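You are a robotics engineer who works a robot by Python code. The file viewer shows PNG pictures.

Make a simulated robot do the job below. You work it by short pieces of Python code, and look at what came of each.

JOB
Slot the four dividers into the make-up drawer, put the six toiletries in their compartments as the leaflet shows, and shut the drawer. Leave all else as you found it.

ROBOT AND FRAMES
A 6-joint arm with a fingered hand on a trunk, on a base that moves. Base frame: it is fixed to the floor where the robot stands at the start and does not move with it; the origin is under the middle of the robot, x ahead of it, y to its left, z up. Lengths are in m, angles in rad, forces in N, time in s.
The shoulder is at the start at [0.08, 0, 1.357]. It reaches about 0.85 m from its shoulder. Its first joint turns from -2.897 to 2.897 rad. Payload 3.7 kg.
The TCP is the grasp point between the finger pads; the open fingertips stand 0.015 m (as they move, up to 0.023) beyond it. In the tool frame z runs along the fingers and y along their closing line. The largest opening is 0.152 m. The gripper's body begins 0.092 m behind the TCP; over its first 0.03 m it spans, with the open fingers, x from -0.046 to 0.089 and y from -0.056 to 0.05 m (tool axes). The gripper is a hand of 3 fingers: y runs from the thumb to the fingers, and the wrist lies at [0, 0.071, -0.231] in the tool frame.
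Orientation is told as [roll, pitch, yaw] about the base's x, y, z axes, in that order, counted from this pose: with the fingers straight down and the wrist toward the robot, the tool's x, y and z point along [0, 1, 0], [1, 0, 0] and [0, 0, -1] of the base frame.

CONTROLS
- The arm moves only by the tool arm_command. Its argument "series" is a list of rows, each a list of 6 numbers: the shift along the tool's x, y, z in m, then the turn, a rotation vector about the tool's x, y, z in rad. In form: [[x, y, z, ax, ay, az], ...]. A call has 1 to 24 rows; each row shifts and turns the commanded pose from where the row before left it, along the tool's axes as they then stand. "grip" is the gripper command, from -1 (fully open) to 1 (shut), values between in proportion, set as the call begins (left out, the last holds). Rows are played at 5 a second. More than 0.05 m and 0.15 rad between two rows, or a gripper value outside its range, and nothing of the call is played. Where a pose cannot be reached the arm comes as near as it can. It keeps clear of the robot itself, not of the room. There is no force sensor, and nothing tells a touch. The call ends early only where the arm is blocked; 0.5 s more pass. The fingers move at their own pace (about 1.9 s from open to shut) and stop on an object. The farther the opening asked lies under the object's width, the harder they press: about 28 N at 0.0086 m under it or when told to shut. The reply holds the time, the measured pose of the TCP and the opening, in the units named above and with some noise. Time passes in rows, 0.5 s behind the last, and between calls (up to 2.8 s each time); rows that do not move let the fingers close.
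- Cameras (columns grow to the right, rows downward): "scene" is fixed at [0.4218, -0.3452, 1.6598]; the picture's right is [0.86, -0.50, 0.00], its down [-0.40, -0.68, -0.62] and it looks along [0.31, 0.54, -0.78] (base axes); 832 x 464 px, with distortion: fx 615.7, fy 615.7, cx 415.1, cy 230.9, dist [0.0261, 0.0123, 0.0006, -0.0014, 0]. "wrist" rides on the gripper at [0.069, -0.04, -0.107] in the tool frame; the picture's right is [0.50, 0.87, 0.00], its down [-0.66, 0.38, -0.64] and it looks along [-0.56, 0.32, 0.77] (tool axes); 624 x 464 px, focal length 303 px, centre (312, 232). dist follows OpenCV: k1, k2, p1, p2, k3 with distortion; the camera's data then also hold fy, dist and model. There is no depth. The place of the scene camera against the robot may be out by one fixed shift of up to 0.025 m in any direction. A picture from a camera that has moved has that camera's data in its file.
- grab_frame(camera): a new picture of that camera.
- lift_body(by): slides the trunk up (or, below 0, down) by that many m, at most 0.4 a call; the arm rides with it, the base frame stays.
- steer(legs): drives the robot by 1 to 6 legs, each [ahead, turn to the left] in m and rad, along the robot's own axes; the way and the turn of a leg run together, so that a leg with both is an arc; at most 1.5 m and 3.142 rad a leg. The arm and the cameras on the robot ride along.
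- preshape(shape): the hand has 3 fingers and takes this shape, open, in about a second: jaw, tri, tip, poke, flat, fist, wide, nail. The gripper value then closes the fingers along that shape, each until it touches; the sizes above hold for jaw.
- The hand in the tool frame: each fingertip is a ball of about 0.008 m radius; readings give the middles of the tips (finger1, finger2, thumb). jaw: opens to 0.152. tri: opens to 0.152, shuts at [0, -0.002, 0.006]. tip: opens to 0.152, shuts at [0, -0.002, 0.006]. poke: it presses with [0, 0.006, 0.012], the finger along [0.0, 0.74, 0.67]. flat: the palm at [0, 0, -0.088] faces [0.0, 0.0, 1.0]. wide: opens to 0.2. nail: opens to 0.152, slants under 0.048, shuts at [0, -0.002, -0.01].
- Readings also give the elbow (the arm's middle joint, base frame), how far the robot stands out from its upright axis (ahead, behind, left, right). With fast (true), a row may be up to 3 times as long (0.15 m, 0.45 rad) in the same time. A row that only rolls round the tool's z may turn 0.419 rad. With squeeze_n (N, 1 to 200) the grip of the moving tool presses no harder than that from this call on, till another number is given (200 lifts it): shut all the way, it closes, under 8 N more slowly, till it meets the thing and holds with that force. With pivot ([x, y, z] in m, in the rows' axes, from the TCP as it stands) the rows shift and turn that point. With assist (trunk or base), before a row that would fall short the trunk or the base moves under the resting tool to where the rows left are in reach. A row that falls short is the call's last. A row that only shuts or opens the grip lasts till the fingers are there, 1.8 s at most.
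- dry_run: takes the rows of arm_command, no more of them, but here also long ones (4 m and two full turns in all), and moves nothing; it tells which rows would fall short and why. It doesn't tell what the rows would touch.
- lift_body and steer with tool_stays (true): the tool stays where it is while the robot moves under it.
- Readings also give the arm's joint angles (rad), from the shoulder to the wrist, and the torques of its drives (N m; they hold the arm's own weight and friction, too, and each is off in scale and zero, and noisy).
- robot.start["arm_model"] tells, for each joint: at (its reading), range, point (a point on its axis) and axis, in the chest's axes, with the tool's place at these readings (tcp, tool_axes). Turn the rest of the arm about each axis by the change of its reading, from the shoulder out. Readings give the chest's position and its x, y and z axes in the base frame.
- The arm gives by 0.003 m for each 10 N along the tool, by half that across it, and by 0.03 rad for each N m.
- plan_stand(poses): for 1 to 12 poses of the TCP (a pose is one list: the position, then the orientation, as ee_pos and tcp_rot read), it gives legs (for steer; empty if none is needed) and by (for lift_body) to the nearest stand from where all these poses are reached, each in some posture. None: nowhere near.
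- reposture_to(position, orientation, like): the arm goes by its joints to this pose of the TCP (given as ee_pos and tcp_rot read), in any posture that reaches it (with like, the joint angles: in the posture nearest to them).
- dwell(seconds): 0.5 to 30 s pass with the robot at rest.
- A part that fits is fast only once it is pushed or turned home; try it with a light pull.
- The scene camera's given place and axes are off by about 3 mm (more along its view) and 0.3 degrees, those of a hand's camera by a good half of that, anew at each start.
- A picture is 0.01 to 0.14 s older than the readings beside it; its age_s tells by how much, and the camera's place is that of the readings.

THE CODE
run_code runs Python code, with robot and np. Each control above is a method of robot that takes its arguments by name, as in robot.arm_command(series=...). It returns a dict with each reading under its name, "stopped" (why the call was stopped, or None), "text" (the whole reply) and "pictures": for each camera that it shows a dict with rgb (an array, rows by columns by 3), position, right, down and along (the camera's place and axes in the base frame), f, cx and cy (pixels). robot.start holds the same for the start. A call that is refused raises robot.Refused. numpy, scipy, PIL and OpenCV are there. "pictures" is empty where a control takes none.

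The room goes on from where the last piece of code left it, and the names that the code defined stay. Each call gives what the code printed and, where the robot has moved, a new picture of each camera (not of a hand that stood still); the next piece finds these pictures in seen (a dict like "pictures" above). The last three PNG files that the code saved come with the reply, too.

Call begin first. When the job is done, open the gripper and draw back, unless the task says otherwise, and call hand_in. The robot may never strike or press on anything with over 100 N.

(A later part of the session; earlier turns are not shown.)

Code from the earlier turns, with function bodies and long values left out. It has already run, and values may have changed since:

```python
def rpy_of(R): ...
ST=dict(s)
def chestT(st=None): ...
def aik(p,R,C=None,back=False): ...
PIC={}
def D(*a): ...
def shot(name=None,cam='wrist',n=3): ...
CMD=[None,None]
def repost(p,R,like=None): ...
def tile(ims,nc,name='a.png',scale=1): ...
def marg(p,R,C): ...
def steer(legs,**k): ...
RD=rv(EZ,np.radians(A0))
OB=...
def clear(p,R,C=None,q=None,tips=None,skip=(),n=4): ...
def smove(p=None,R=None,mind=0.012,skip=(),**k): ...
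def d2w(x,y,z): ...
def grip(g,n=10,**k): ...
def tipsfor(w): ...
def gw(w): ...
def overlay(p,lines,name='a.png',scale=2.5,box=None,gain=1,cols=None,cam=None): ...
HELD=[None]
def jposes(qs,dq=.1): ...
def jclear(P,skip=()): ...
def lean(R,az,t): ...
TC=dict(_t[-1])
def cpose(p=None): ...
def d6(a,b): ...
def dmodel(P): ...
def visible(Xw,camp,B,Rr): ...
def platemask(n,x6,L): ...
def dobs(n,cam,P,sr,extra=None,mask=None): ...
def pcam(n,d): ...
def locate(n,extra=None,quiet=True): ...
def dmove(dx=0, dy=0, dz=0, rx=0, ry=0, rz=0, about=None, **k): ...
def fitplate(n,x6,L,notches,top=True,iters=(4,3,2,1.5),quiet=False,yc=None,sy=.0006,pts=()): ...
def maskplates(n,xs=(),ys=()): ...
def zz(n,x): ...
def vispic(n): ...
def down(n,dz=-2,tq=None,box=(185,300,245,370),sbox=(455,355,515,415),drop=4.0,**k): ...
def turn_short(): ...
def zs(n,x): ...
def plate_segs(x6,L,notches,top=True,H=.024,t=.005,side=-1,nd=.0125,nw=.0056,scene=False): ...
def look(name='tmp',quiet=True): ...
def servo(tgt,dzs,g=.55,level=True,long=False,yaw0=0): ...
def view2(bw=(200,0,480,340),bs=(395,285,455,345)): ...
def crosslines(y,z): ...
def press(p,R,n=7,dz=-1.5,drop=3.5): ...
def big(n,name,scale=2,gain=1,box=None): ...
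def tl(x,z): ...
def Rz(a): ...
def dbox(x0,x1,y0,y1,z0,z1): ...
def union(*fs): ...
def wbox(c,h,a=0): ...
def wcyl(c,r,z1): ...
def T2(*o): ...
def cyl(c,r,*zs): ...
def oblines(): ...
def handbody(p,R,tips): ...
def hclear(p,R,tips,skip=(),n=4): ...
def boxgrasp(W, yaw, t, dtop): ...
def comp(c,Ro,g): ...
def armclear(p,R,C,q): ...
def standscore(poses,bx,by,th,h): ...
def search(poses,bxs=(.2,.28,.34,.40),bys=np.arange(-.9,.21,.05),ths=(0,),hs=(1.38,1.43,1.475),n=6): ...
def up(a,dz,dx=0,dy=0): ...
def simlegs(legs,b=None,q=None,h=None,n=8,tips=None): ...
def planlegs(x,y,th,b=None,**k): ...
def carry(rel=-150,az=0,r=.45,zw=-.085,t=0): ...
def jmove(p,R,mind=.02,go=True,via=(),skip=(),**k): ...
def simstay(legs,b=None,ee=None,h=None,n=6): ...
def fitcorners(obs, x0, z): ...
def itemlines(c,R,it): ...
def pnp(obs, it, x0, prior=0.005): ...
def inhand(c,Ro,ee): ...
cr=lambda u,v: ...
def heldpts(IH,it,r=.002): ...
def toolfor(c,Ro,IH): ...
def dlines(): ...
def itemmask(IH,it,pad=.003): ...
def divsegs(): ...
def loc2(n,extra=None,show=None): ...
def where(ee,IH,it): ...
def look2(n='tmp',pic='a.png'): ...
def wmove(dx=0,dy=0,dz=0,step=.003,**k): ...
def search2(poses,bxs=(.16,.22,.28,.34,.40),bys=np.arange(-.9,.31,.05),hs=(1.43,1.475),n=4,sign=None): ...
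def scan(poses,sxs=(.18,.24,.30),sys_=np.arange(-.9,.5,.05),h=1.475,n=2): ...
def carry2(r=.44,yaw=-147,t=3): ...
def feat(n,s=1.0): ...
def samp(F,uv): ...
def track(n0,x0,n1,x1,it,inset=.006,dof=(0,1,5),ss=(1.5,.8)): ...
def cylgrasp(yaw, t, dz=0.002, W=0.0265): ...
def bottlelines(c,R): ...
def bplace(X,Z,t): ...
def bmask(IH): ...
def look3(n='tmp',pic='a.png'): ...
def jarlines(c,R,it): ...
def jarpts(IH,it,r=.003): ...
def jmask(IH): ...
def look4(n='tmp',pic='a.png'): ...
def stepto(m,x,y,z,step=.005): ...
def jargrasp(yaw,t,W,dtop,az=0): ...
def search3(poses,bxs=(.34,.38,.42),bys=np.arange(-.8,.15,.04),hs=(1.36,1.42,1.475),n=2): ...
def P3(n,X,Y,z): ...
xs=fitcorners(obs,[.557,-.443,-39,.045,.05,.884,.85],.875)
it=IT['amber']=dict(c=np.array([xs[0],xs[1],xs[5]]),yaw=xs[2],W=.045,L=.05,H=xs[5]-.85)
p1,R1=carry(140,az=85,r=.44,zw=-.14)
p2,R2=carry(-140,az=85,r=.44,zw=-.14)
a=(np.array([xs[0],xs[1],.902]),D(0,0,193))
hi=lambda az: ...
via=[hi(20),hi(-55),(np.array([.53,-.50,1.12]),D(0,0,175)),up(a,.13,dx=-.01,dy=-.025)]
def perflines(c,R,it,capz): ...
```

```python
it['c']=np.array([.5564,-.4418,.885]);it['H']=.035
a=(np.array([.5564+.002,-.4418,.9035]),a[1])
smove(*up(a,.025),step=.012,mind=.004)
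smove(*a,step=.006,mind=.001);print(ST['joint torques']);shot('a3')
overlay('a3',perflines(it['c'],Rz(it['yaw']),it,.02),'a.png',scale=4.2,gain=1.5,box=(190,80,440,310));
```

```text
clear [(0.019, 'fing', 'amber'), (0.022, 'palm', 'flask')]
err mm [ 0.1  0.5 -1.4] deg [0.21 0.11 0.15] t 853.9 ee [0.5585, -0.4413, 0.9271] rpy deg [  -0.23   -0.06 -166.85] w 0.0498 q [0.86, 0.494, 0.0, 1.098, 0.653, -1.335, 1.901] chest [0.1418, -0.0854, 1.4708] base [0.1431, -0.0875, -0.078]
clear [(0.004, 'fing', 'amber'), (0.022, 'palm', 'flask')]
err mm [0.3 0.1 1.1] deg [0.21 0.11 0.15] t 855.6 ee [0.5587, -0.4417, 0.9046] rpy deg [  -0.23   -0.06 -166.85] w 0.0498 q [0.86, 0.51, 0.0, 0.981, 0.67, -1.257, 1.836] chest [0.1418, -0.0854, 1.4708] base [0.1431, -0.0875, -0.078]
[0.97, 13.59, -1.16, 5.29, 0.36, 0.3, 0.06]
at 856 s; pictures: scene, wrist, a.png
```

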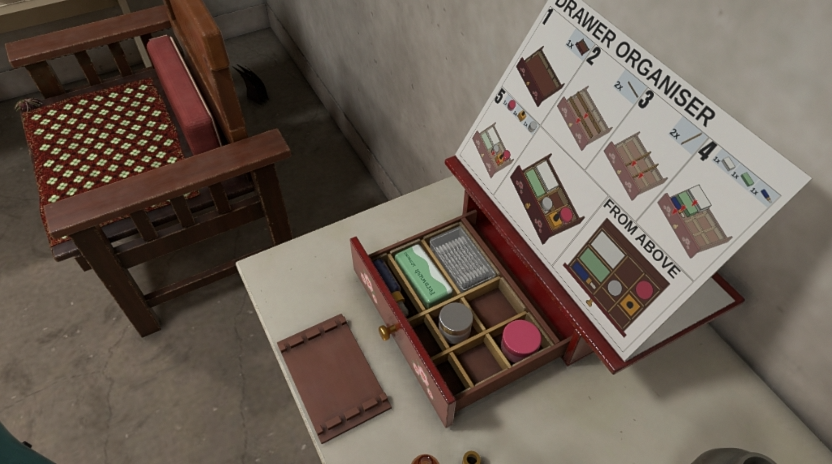

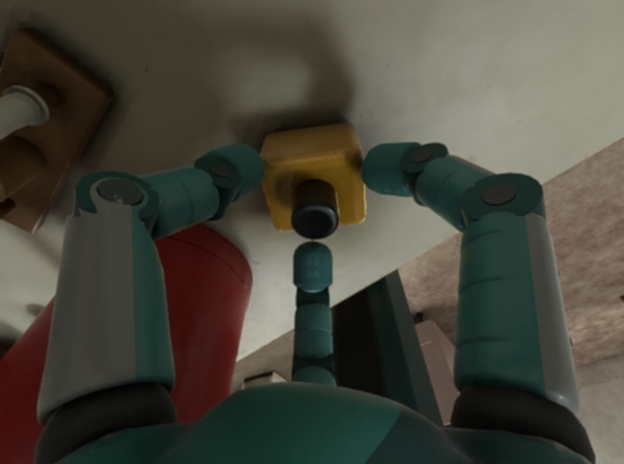

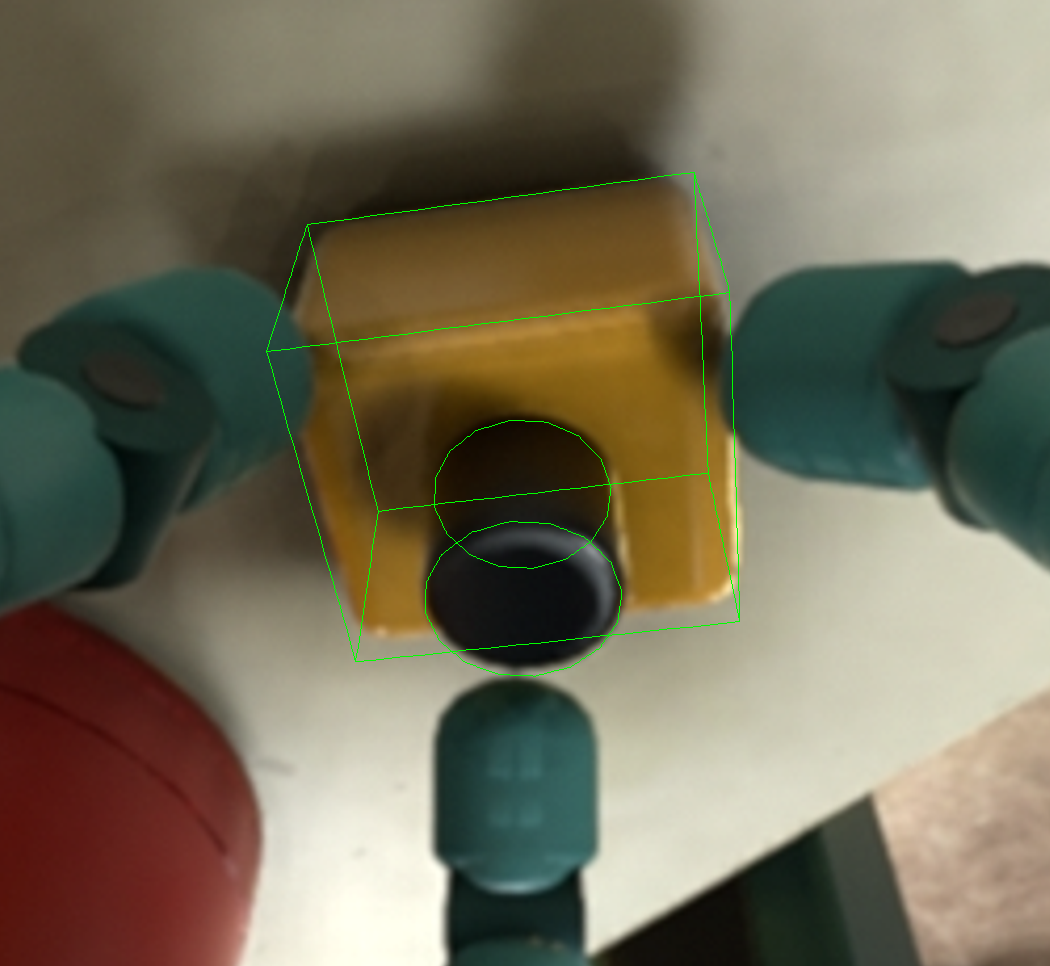

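```python
it['c']=np.array([.5564,-.4418,.8835]);it['H']=.0335
wmove(-1.3,0,-2.5);print(ST['joint torques']);shot('a4')
grip(1,8,squeeze_n=15);print(ST['joint torques']);shot('a5');OB.pop('amber')
smove(CMD[0]+[0,-.002,.015],step=.004,mind=.002);print(ST['fingertips'],ST['joint torques']);shot('a6')
IH=(np.array([0,0,.0178]),a[1].T@Rz(it['yaw']))
tile([overlay(n,perflines(*IH,it,.0205),None,scale=3.2,gain=1.5,box=(225,95,405,275),cam=TC) for n in('a4','a5','a6')],3,'a.png')
```

```text
[0.98, 13.41, -1.18, 4.49, 0.34, 0.16, 0.08]
w 0.0384 [[0.0262, 0.0146, 0.0065], [-0.0204, 0.0124, 0.0069], [0.0006, -0.0303, 0.0054]]
[1.41, 12.8, -1.14, 3.86, 0.07, 0.8, -0.19]
clear [(0.022, 'palm', 'flask'), (0.024, 'wrist', 'flask')]
err mm [-0.5  0.9 -0.8] deg [0.21 0.11 0.15] t 860.4 ee [0.5566, -0.4429, 0.9152] rpy deg [  -0.23   -0.06 -166.85] w 0.0384 q [0.866, 0.499, 0.0, 1.045, 0.661, -1.302, 1.868] chest [0.1421, -0.0852, 1.4713] base [0.1431, -0.0875, -0.078]
[[0.0262, 0.0146, 0.0065], [-0.0204, 0.0124, 0.0069], [0.0006, -0.0303, 0.0054]] [1.15, 15.05, -0.89, 4.97, 0.5, 0.41, 0.05]
at 860 s; pictures: scene, wrist, a.png
```

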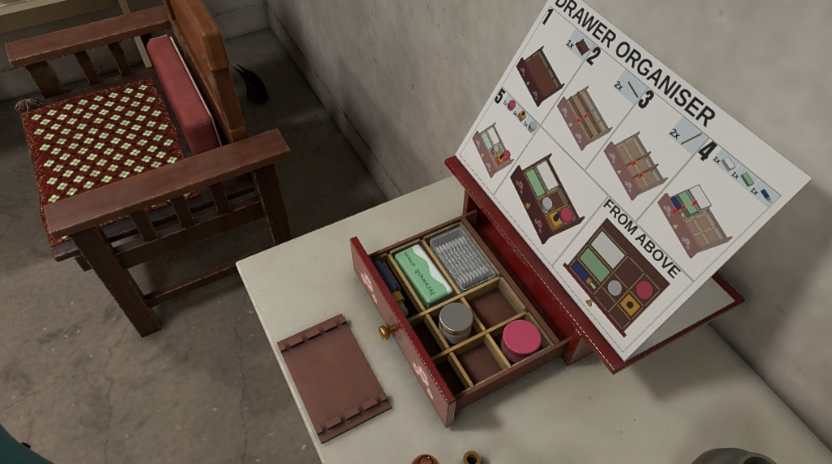

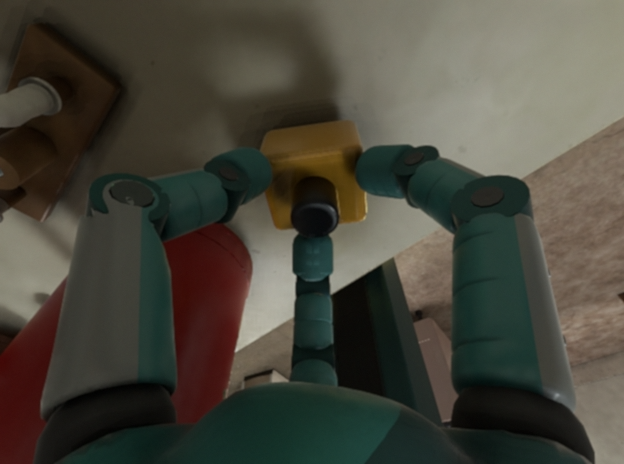

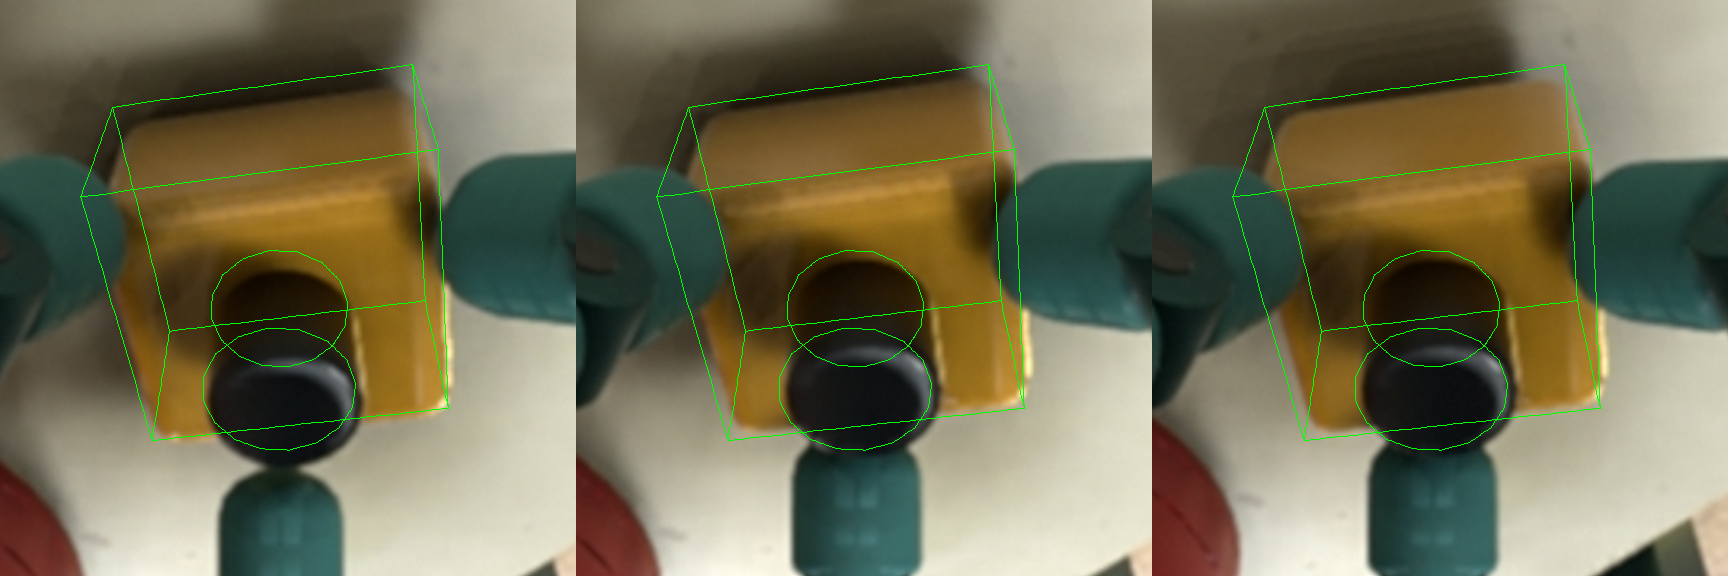

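```python
smove(CMD[0]+[0,.002,-.014],step=.003,mind=.002);print(ST['joint torques'])
grip(gw(.086),5)
smove(CMD[0]+[0,-.003,.03],step=.008,mind=.002)
shot('a7')
overlay('a7',perflines(it['c'],Rz(it['yaw']),it,.0205),'a.png',scale=4.2,gain=1.5,box=(190,60,440,290));
```

```text
clear [(0.022, 'palm', 'flask'), (0.024, 'wrist', 'flask')]
err mm [ 0.5 -0.9  1.3] deg [0.21 0.11 0.15] t 862.1 ee [0.5576, -0.4427, 0.9033] rpy deg [  -0.23   -0.06 -166.85] w 0.0384 q [0.862, 0.51, 0.0, 0.977, 0.672, -1.255, 1.833] chest [0.1421, -0.0852, 1.4713] base [0.1431, -0.0875, -0.078]
[1.14, 13.84, -1.17, 5.37, 0.43, 0.3, 0.02]
w 0.0872 [[0.0445, 0.0258, 0.0072], [-0.0451, 0.0267, 0.0059], [0.0003, -0.0515, 0.0061]]
clear [(0.022, 'palm', 'flask'), (0.024, 'wrist', 'flask')]
err mm [ 0.9 -1.   1.1] deg [0.21 0.11 0.15] t 865.4 ee [0.558, -0.4458, 0.9331] rpy deg [  -0.23   -0.06 -166.85] w 0.0872 q [0.866, 0.501, 0.0, 1.11, 0.651, -1.356, 1.908] chest [0.1422, -0.0853, 1.4713] base [0.1431, -0.0875, -0.078]
at 865 s; pictures: scene, wrist, a.png
```

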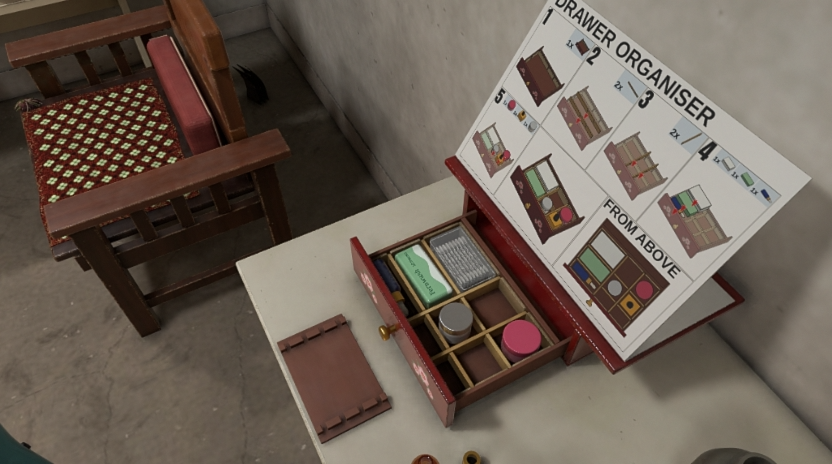

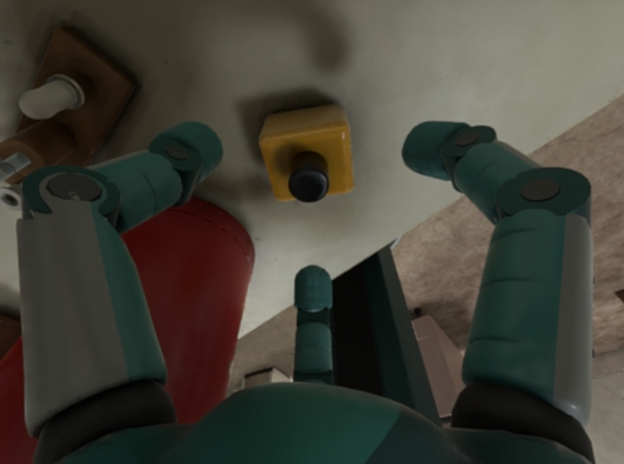

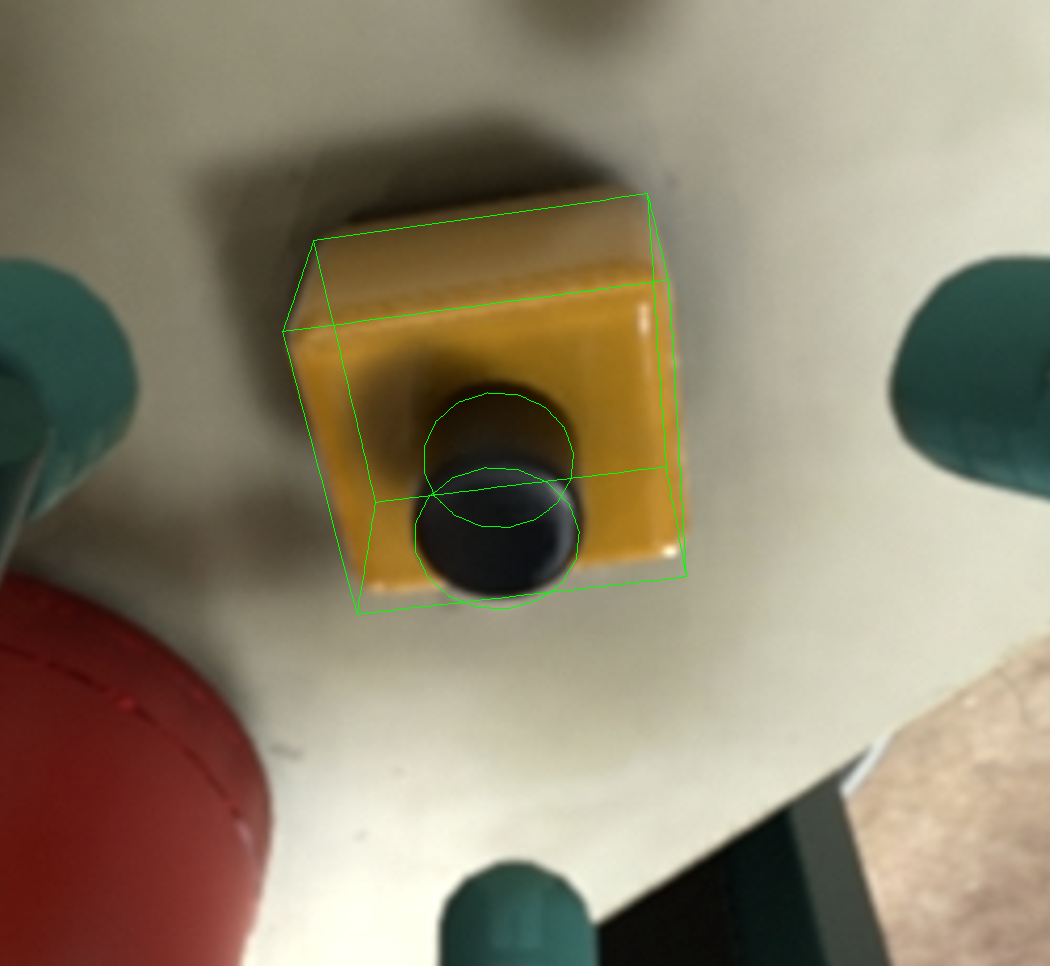

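```python
it['c']=np.array([.5574,-.443,.8835]);it['yaw']=-38.5
OB['amber']=union(wbox(it['c']-[0,0,it['H']/2],(.0225,.025,it['H']/2),it['yaw']),wcyl(it['c'],.011,.905))
a=(it['c']+Rz(it['yaw'])@[-.005,0,-.003],D(0,0,it['yaw']+240));print(clear(*a,n=6),marg(*a,chestT()))
smove(*up(a,.04),step=.015,mind=.008)
smove(*a,step=.007,mind=.004);print(ST['joint torques']);shot('a8')
overlay('a8',perflines(it['c'],Rz(it['yaw']),it,.0205),'a.png',scale=4.2,gain=1.5,box=(190,80,440,320));
```

```text
[(0.011, 'fing', 'amber'), (0.015, 'fing', 'table'), (0.021, 'palm', 'flask'), (0.023, 'wrist', 'flask'), (0.04, 'fing', 'brush'), (0.043, 'fing', 'flask')] 0.23723708855420633
clear [(0.021, 'palm', 'flask'), (0.023, 'wrist', 'flask')]
err mm [-0.6 -1.   0.5] deg [0.04 0.2  0.36] t 866.5 ee [0.5529, -0.4409, 0.921] rpy deg [  -0.11   -0.17 -158.14] w 0.0872 q [0.874, 0.517, 0.0, 1.035, 0.684, -1.407, 1.742] chest [0.142, -0.0851, 1.4713] base [0.1431, -0.0875, -0.078]
clear [(0.011, 'fing', 'amber'), (0.015, 'fing', 'table')]
err mm [ 0.  -0.  -0.2] deg [0.04 0.2  0.25] t 868.6 ee [0.5535, -0.4399, 0.8803] rpy deg [  -0.11   -0.17 -158.25] w 0.0872 q [0.874, 0.564, 0.0, 0.791, 0.714, -1.255, 1.613] chest [0.142, -0.0852, 1.4713] base [0.1431, -0.0875, -0.078]
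[1.11, 15.04, -1.19, 4.18, 0.49, 0.23, -0.03]
at 869 s; pictures: scene, wrist, a.png
```

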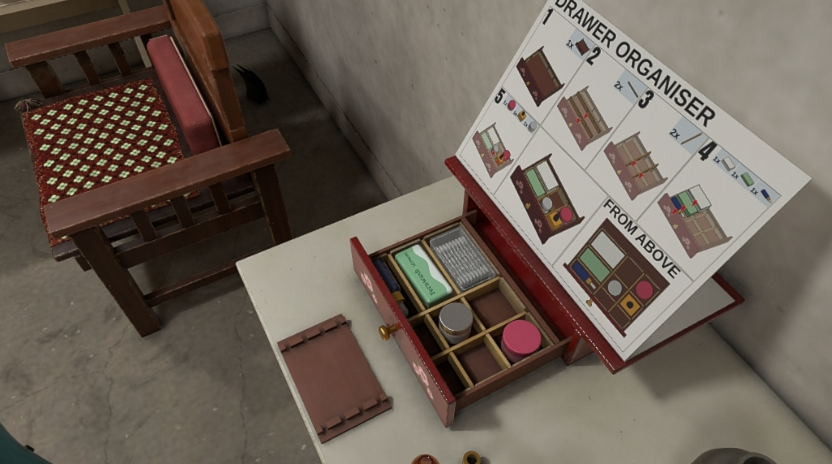

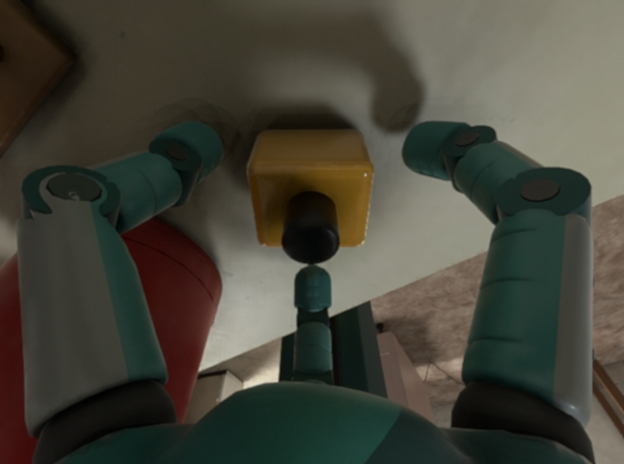

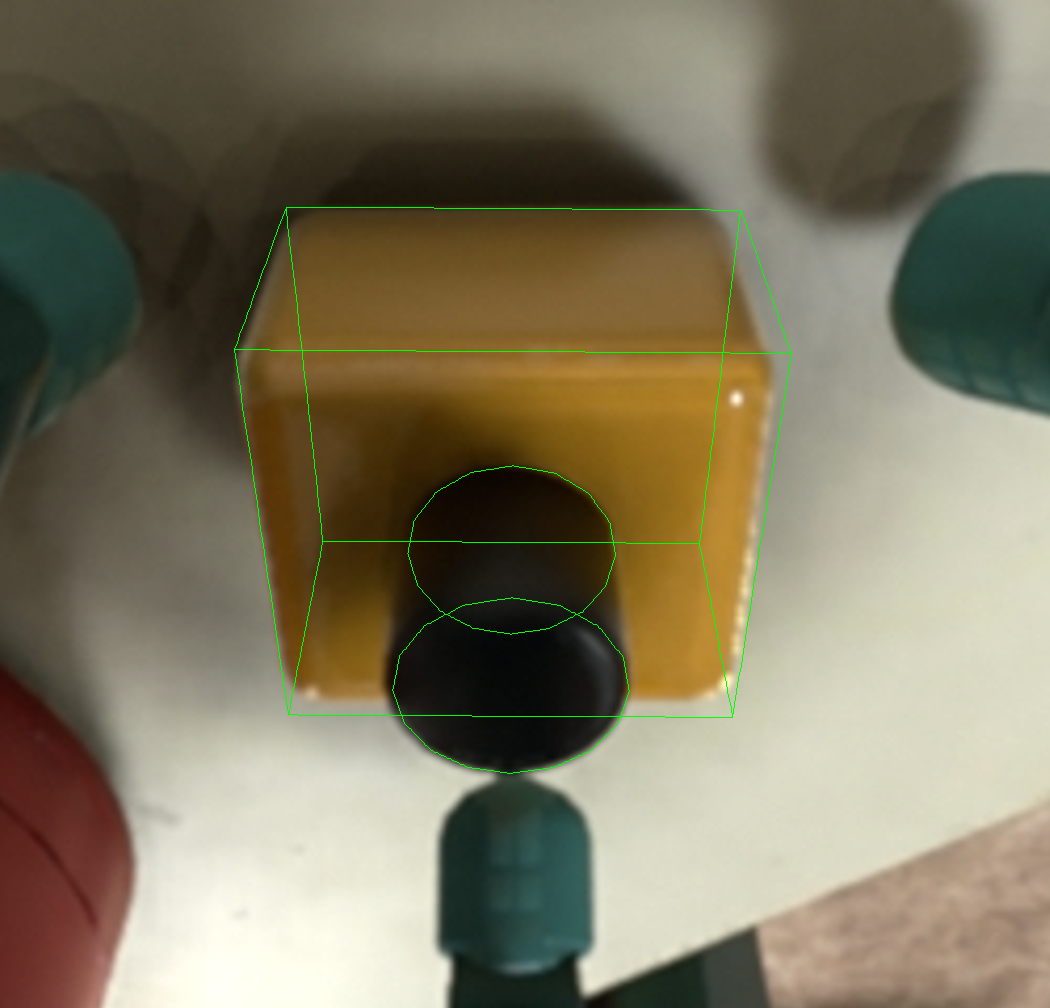

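```python
grip(1,9,squeeze_n=18);print(ST['joint torques']);shot('a9');OB.pop('amber')
smove(CMD[0]+[0,-.002,.02],step=.005,mind=.002);print(ST['fingertips'],ST['joint torques']);shot('a10')
x0=inhand(it['c'],Rz(it['yaw']),PIC['a8']['ee'])
tile([overlay(n,perflines(*x0,it,.0205),None,scale=3.2,gain=1.5,box=(225,105,405,295),cam=TC) for n in('a8','a9','a10')],3,'a.png')
```

```text
w 0.0486 [[0.0286, 0.017, 0.0058], [-0.0183, 0.0096, 0.005], [0.0004, -0.0354, 0.0053]]
[1.25, 14.88, -1.36, 4.6, 0.44, 0.16, 0.04]
clear [(0.017, 'fing', 'table'), (0.021, 'palm', 'flask')]
err mm [-1.1 -0.8 -0.2] deg [0.04 0.2  0.25] t 873.2 ee [0.5524, -0.4427, 0.9003] rpy deg [  -0.11   -0.17 -158.25] w 0.0486 q [0.878, 0.543, 0.0, 0.909, 0.696, -1.333, 1.676] chest [0.1422, -0.0853, 1.4713] base [0.1431, -0.0875, -0.078]
[[0.0286, 0.017, 0.0058], [-0.0183, 0.0096, 0.005], [0.0004, -0.0354, 0.0053]] [0.91, 15.26, -1.27, 4.69, 0.56, 0.2, 0.04]
at 873 s; pictures: scene, wrist, a.png
```

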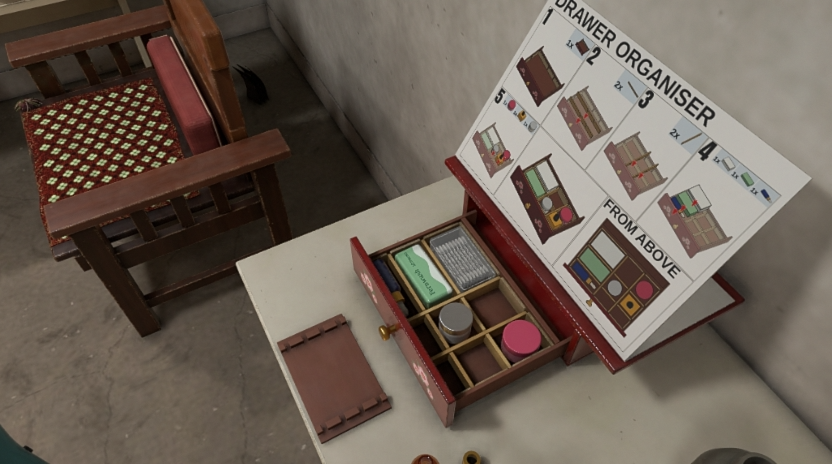

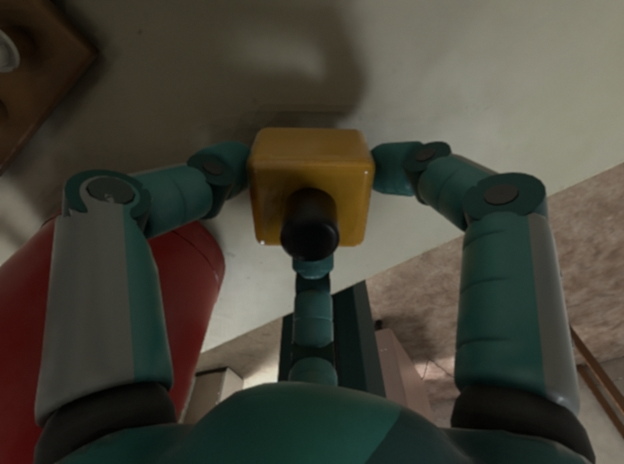

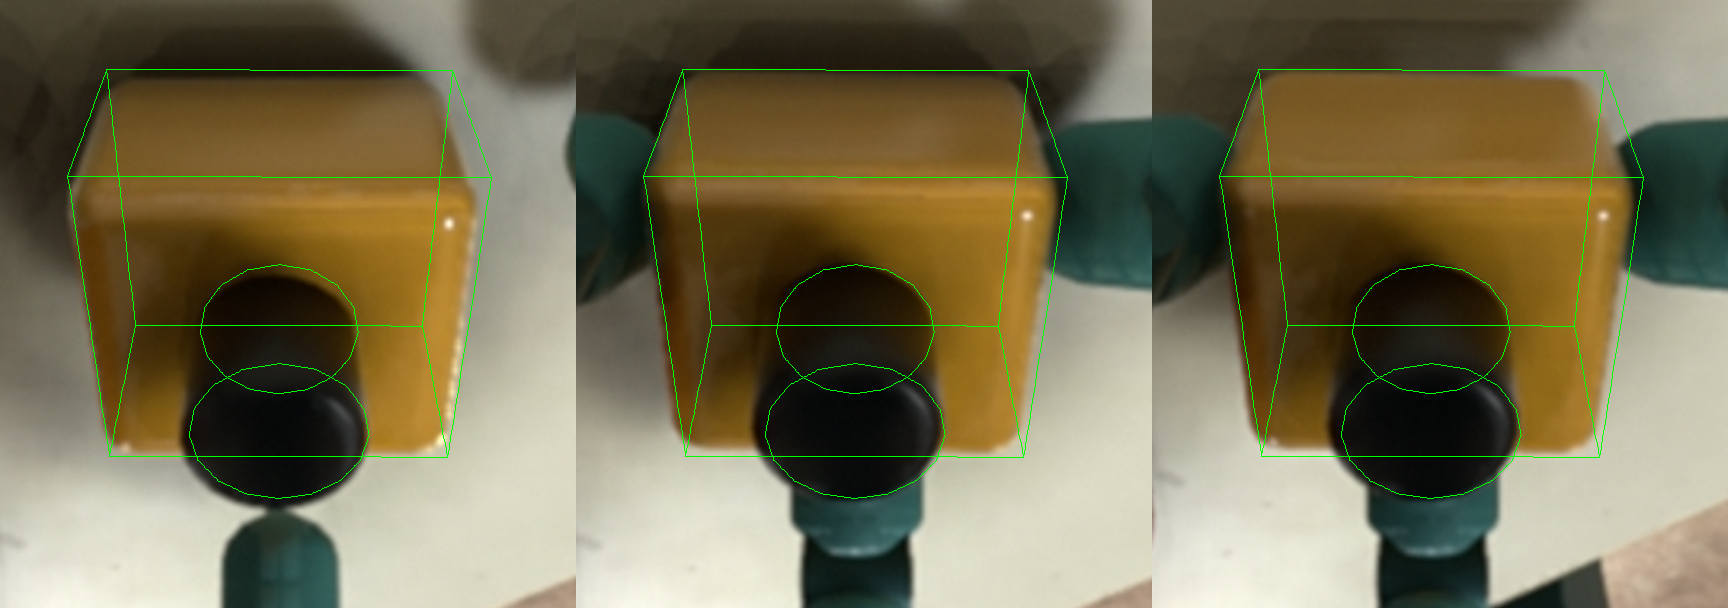

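```python
IH=(x0[0]+[-.0007,-.0004,0],x0[1]);HELD[0]=heldpts(IH,it,r=.003)
OB['pink']=wcyl(d2w(.0495,-.0965,.9),.0275,.899)
b=toolfor(d2w(-.01815,-.0945,.917),RD,IH);print(np.degrees(rpy_of(b[1])),hclear(*b,ST['fingertips']),hclear(*b,tipsfor(.07)),marg(*b,chestT()))
smove(CMD[0]+[-.005,-.02,.06],step=.02,mind=.01)
jmove(*via[1],via=[via[3],via[2]],mind=.03,step=.03)
shot('a11');print(ST['fingertips'])
P=jmove(*up(b,.05),via=[hi(5),up(b,.17)],go=False)
```

```text
[  -0.1146   -0.1719 -121.6509] [(3.2, 'fing', 'drawer'), (6.6, 'fing', 'jar'), (10.9, 'fing', 'div'), (13.5, 'fing', 'front')] [(1.1, 'fing', 'drawer'), (1.9, 'fing', 'jar'), (6.3, 'fing', 'front'), (10.4, 'fing', 'div')] 0.5864212414441738
clear [(0.02, 'held', 'table'), (0.023, 'palm', 'flask')]
err mm [-0.1 -0.2  0.7] deg [0.04 0.2  0.25] t 875.1 ee [0.5484, -0.4621, 0.9612] rpy deg [  -0.11   -0.17 -158.25] w 0.0485 q [0.911, 0.562, 0.0, 1.112, 0.679, -1.524, 1.791] chest [0.1421, -0.0854, 1.4713] base [0.1431, -0.0875, -0.078]
q [ 0.96  0.85  0.    1.62  0.4  -1.76  2.7 ] clear [(0.064, 'fing', 'flask'), (0.064, 'palm', 'flask'), (0.069, 'held', 'flask')] max tilt 6
err mm [1.8 0.5 1.5] deg [ 0.04 -0.23  0.16] t 878.8 ee [0.54, -0.5434, 1.2346] rpy deg [  3.5    4.98 157.79] w 0.0488 q [0.956, 0.857, 0.0, 1.616, 0.408, -1.761, 2.702] chest [0.1422, -0.0854, 1.4713] base [0.1431, -0.0875, -0.078]
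[[0.0286, 0.0162, 0.0055], [-0.0183, 0.0096, 0.005], [0.0004, -0.0354, 0.0053]]
q [-0.03  0.44  0.    1.33  0.61 -1.42  2.09] clear [(0.035, 'held', 'jar'), (0.037, 'held', 'drawer'), (0.04, 'held', 'pink')] max tilt 6
at 879 s; pictures: scene, wrist
```

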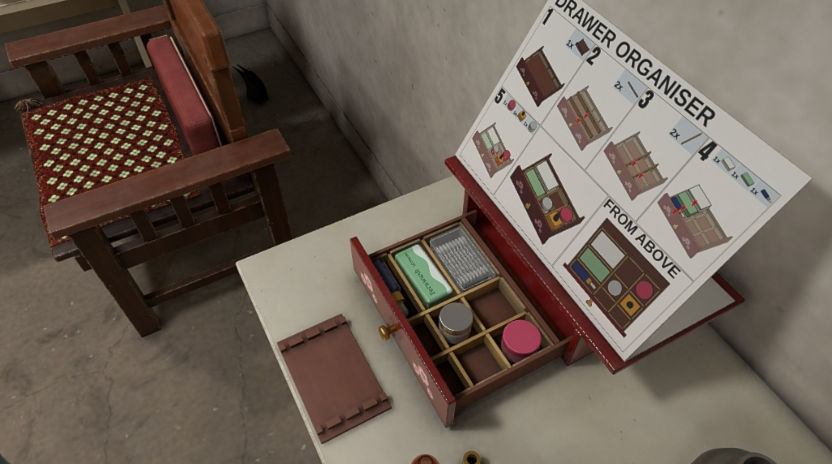

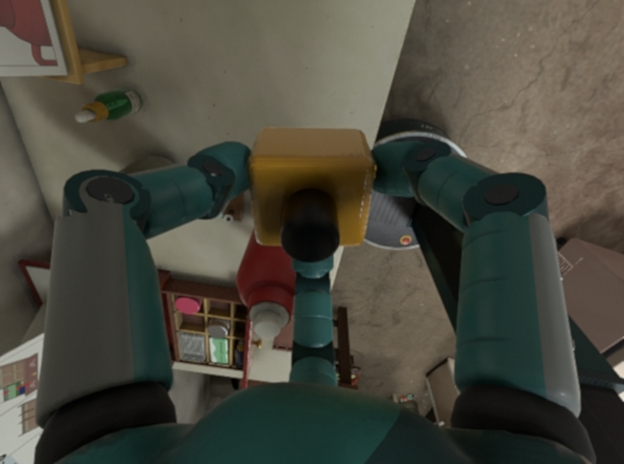

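```python
b=toolfor(d2w(-.01815,-.096,.917),RD,IH)
jmove(*up(b,.04),via=[hi(5),up(b,.17)],mind=.015,step=.03)
def look5(n='tmp',pic='a.png'):
    shot(n,n=2);mk=itemmask((IH[0]+IH[1]@[0,0,.021],IH[1]),dict(W=it['W'],L=it['L'],H=it['H']+.021));ee=loc2(n,mk);m=where(ee,IH,it);print('  ',hclear(*ee,ST['fingertips'],n=3))
    if pic: overlay(vispic(n),dlines()+perflines(ee[0]+ee[1]@IH[0],ee[1]@IH[1],it,.0205),pic,scale=2.4,gain=1.5,box=(60,0,624,360))
    return m
m=look5()
```

```text
q [-0.02  0.44  0.    1.29  0.61 -1.39  2.06] clear [(0.027, 'held', 'drawer'), (0.028, 'held', 'jar'), (0.031, 'held', 'pink')] max tilt 6
err mm [-1.8  0.3  2.2] deg [ 0.2   0.21 -0.1 ] t 888.0 ee [0.6963, -0.0566, 0.956] rpy deg [  -0.4    -0.11 -121.75] w 0.0481 q [-0.023, 0.438, 0.0, 1.3, 0.613, -1.401, 2.068] chest [0.1424, -0.085, 1.4713] base [0.1431, -0.0875, -0.078]
  loc n 232 rms 0.63 vis-cmd [-1.94  1.05  1.15  0.15  0.32 -0.04]
  bottom mid [-20.3 -94.9 924.6] turn [ 0.1  0.3 -0. ] tq [1.08, 13.58, -1.1, 5.37, 0.43, 0.53, 0.06]
   [(36.3, 'fing', 'front'), (39.6, 'fing', 'jar'), (43.0, 'fing', 'drawer')]
at 888 s; pictures: scene, wrist, a.png
```

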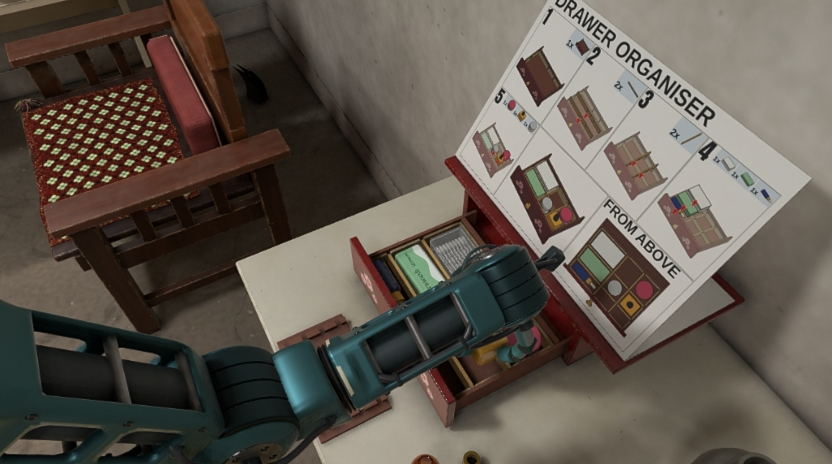

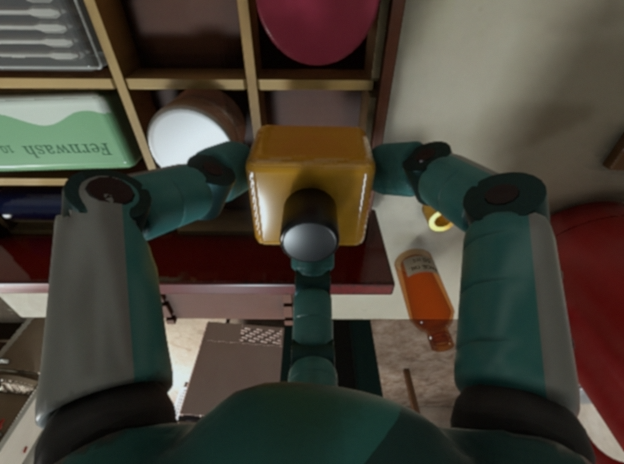

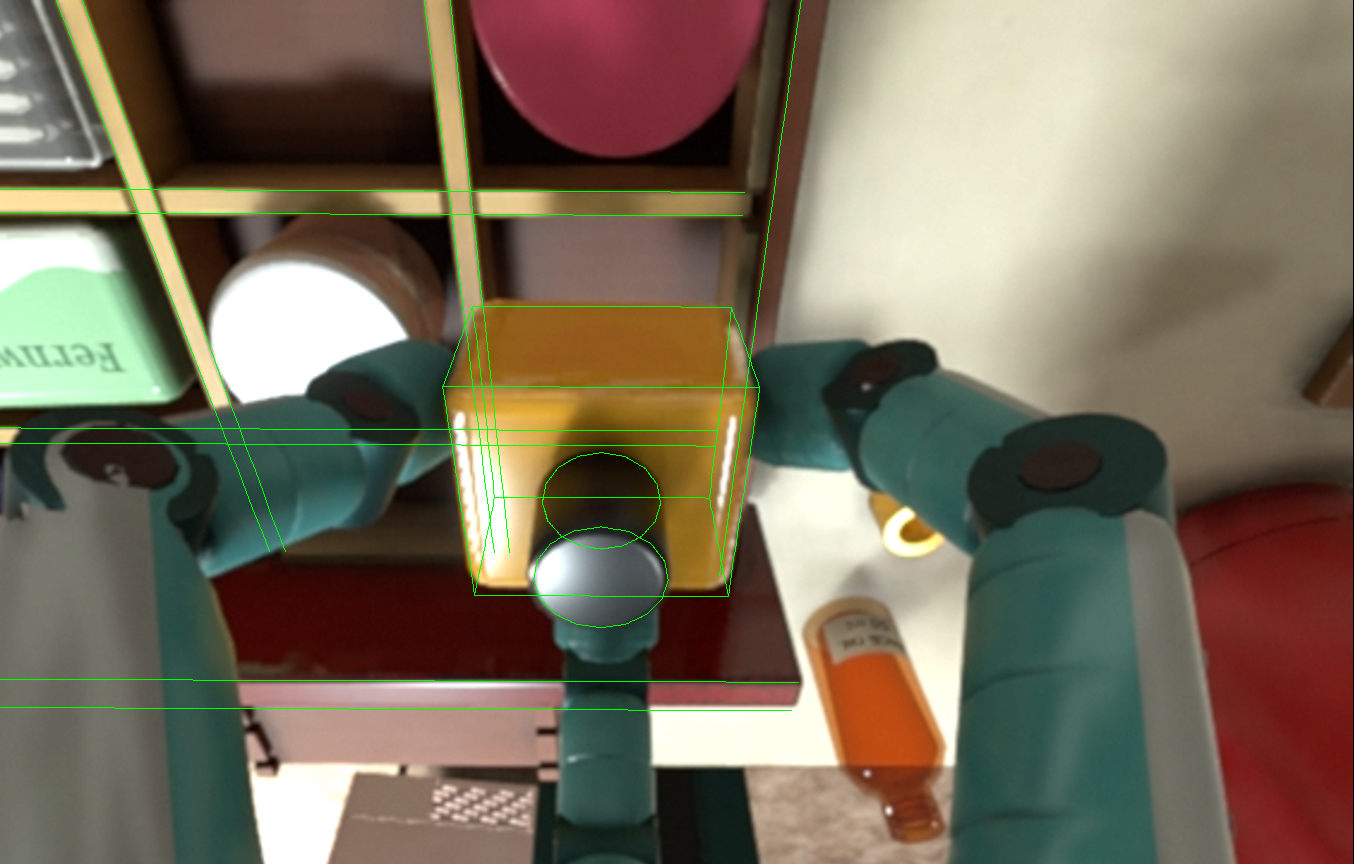

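```python
stepto(m,-18.8,-96,903);m=look5(pic=None)
stepto(m,-18.8,-96,892,.004);m=look5(pic=None)
stepto(m,-18.8,-96,884,.003);m=look5();print(hclear(*PIC['tmp']['ee'],tipsfor(.064),n=3))
```

```text
loc n 266 rms 0.64 vis-cmd [-0.57 -0.12  0.19 -0.17  0.05  0.03]
  bottom mid [-17.2 -97.3 902.1] turn [-0.2  0.   0. ] tq [1.0, 13.82, -1.09, 5.5, 0.46, 0.54, 0.03]
   [(20.3, 'fing', 'jar'), (20.5, 'fing', 'drawer'), (25.6, 'fing', 'front')]
  loc n 247 rms 0.46 vis-cmd [-1.55  0.39 -0.69 -0.08 -0.06 -0.01]
  bottom mid [-19.7 -95.5 891.1] turn [-0.1 -0.1 -0. ] tq [1.25, 14.19, -1.12, 5.42, 0.46, 0.49, 0.04]
   [(10.3, 'fing', 'drawer'), (10.7, 'fing', 'jar'), (16.9, 'fing', 'front')]
  loc n 216 rms 0.56 vis-cmd [-1.26 -0.65  0.47 -0.13 -0.01 -0.05]
  bottom mid [-18.5 -97.1 885.2] turn [-0.1 -0.  -0. ] tq [1.01, 13.9, -1.25, 5.43, 0.46, 0.45, 0.02]
   [(4.1, 'fing', 'drawer'), (9.2, 'fing', 'jar'), (12.5, 'fing', 'div')]
[(2.8, 'fing', 'drawer'), (6.0, 'fing', 'jar'), (7.8, 'fing', 'front')]
at 894 s; pictures: scene, wrist, a.png
```

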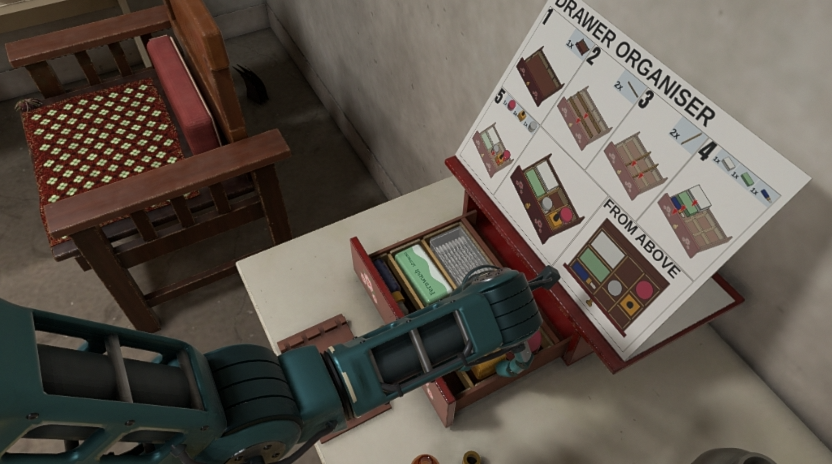

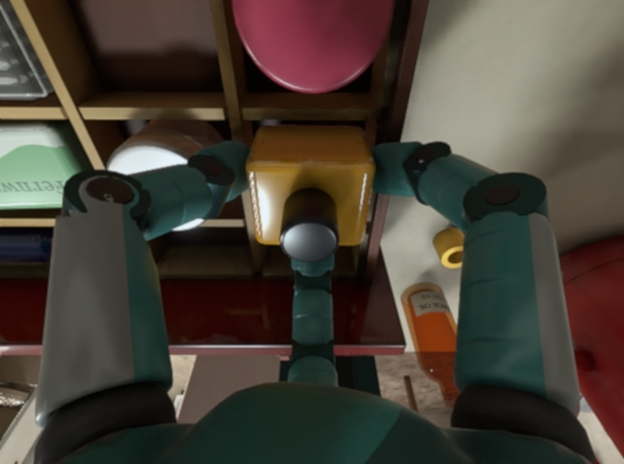

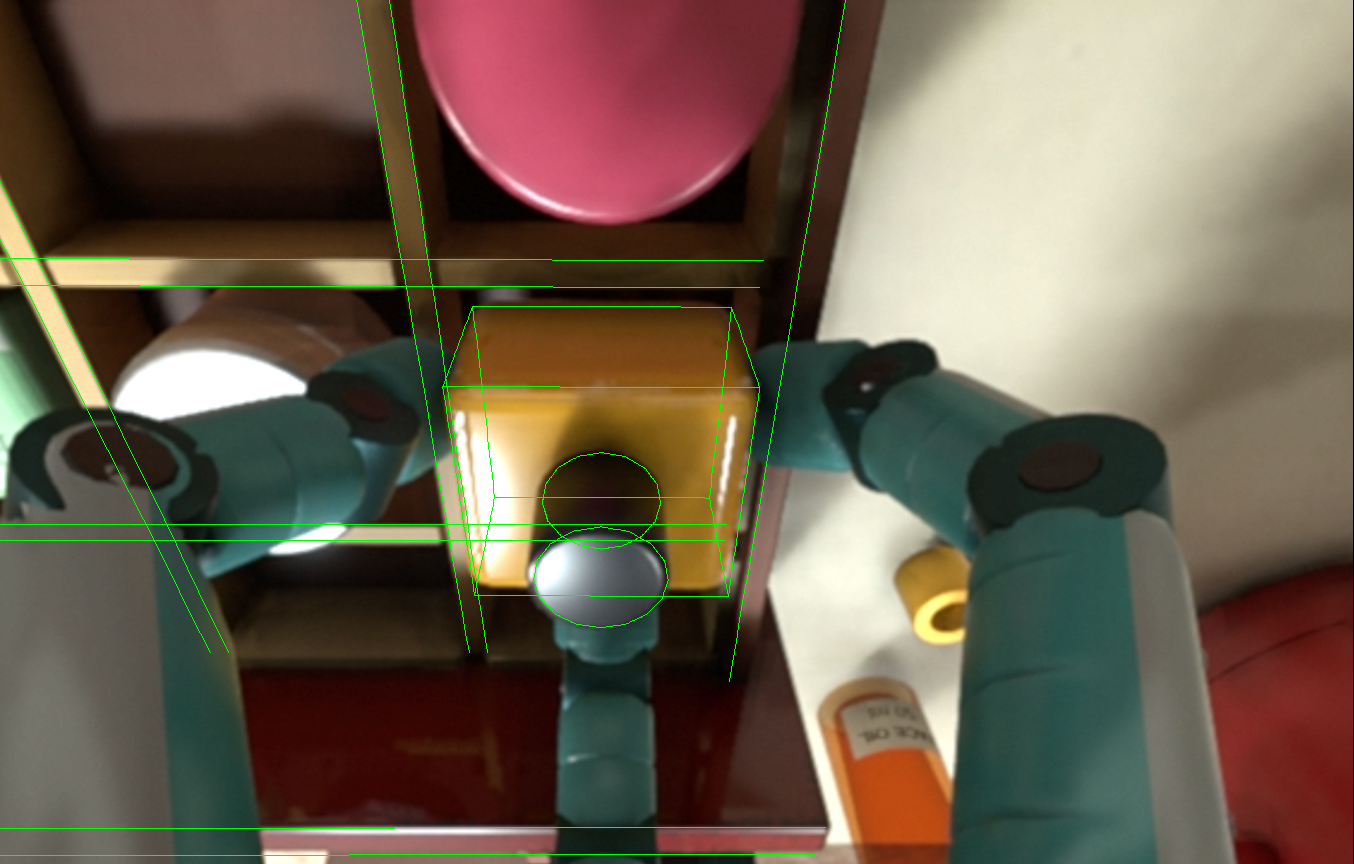

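```python
wmove(-.3,1.2,-1.2);print(ST['joint torques'])
grip(gw(.066),6);HELD[0]=None;print(ST['joint torques'])
wmove(0,0,25,step=.006);wmove(0,0,45,step=.015)
shot('a12');loc2('a12')
OB['amber']=union(dbox(-41,5,-121,-71,865,899),wcyl(d2w(-.018,-.096,.9),.012,.921))
overlay(vispic('a12'),perflines(d2w(-.018,-.096,.899),RD,it,.0205),'a.png',scale=2.4,gain=1.5,box=(60,0,624,360));
```

```text
[0.88, 14.11, -1.31, 5.29, 0.46, 0.45, 0.05]
w 0.0691 [[0.0395, 0.0226, 0.0071], [-0.0359, 0.0214, 0.0067], [-0.0003, -0.0416, 0.0063]]
[-0.61, 11.46, -1.08, 4.34, 0.97, -0.41, 0.47]
  loc n 300 rms 0.66 vis-cmd [-1.7  -1.67 -0.58 -0.12 -0.03  0.1 ]
at 902 s; pictures: scene, wrist, a.png
```

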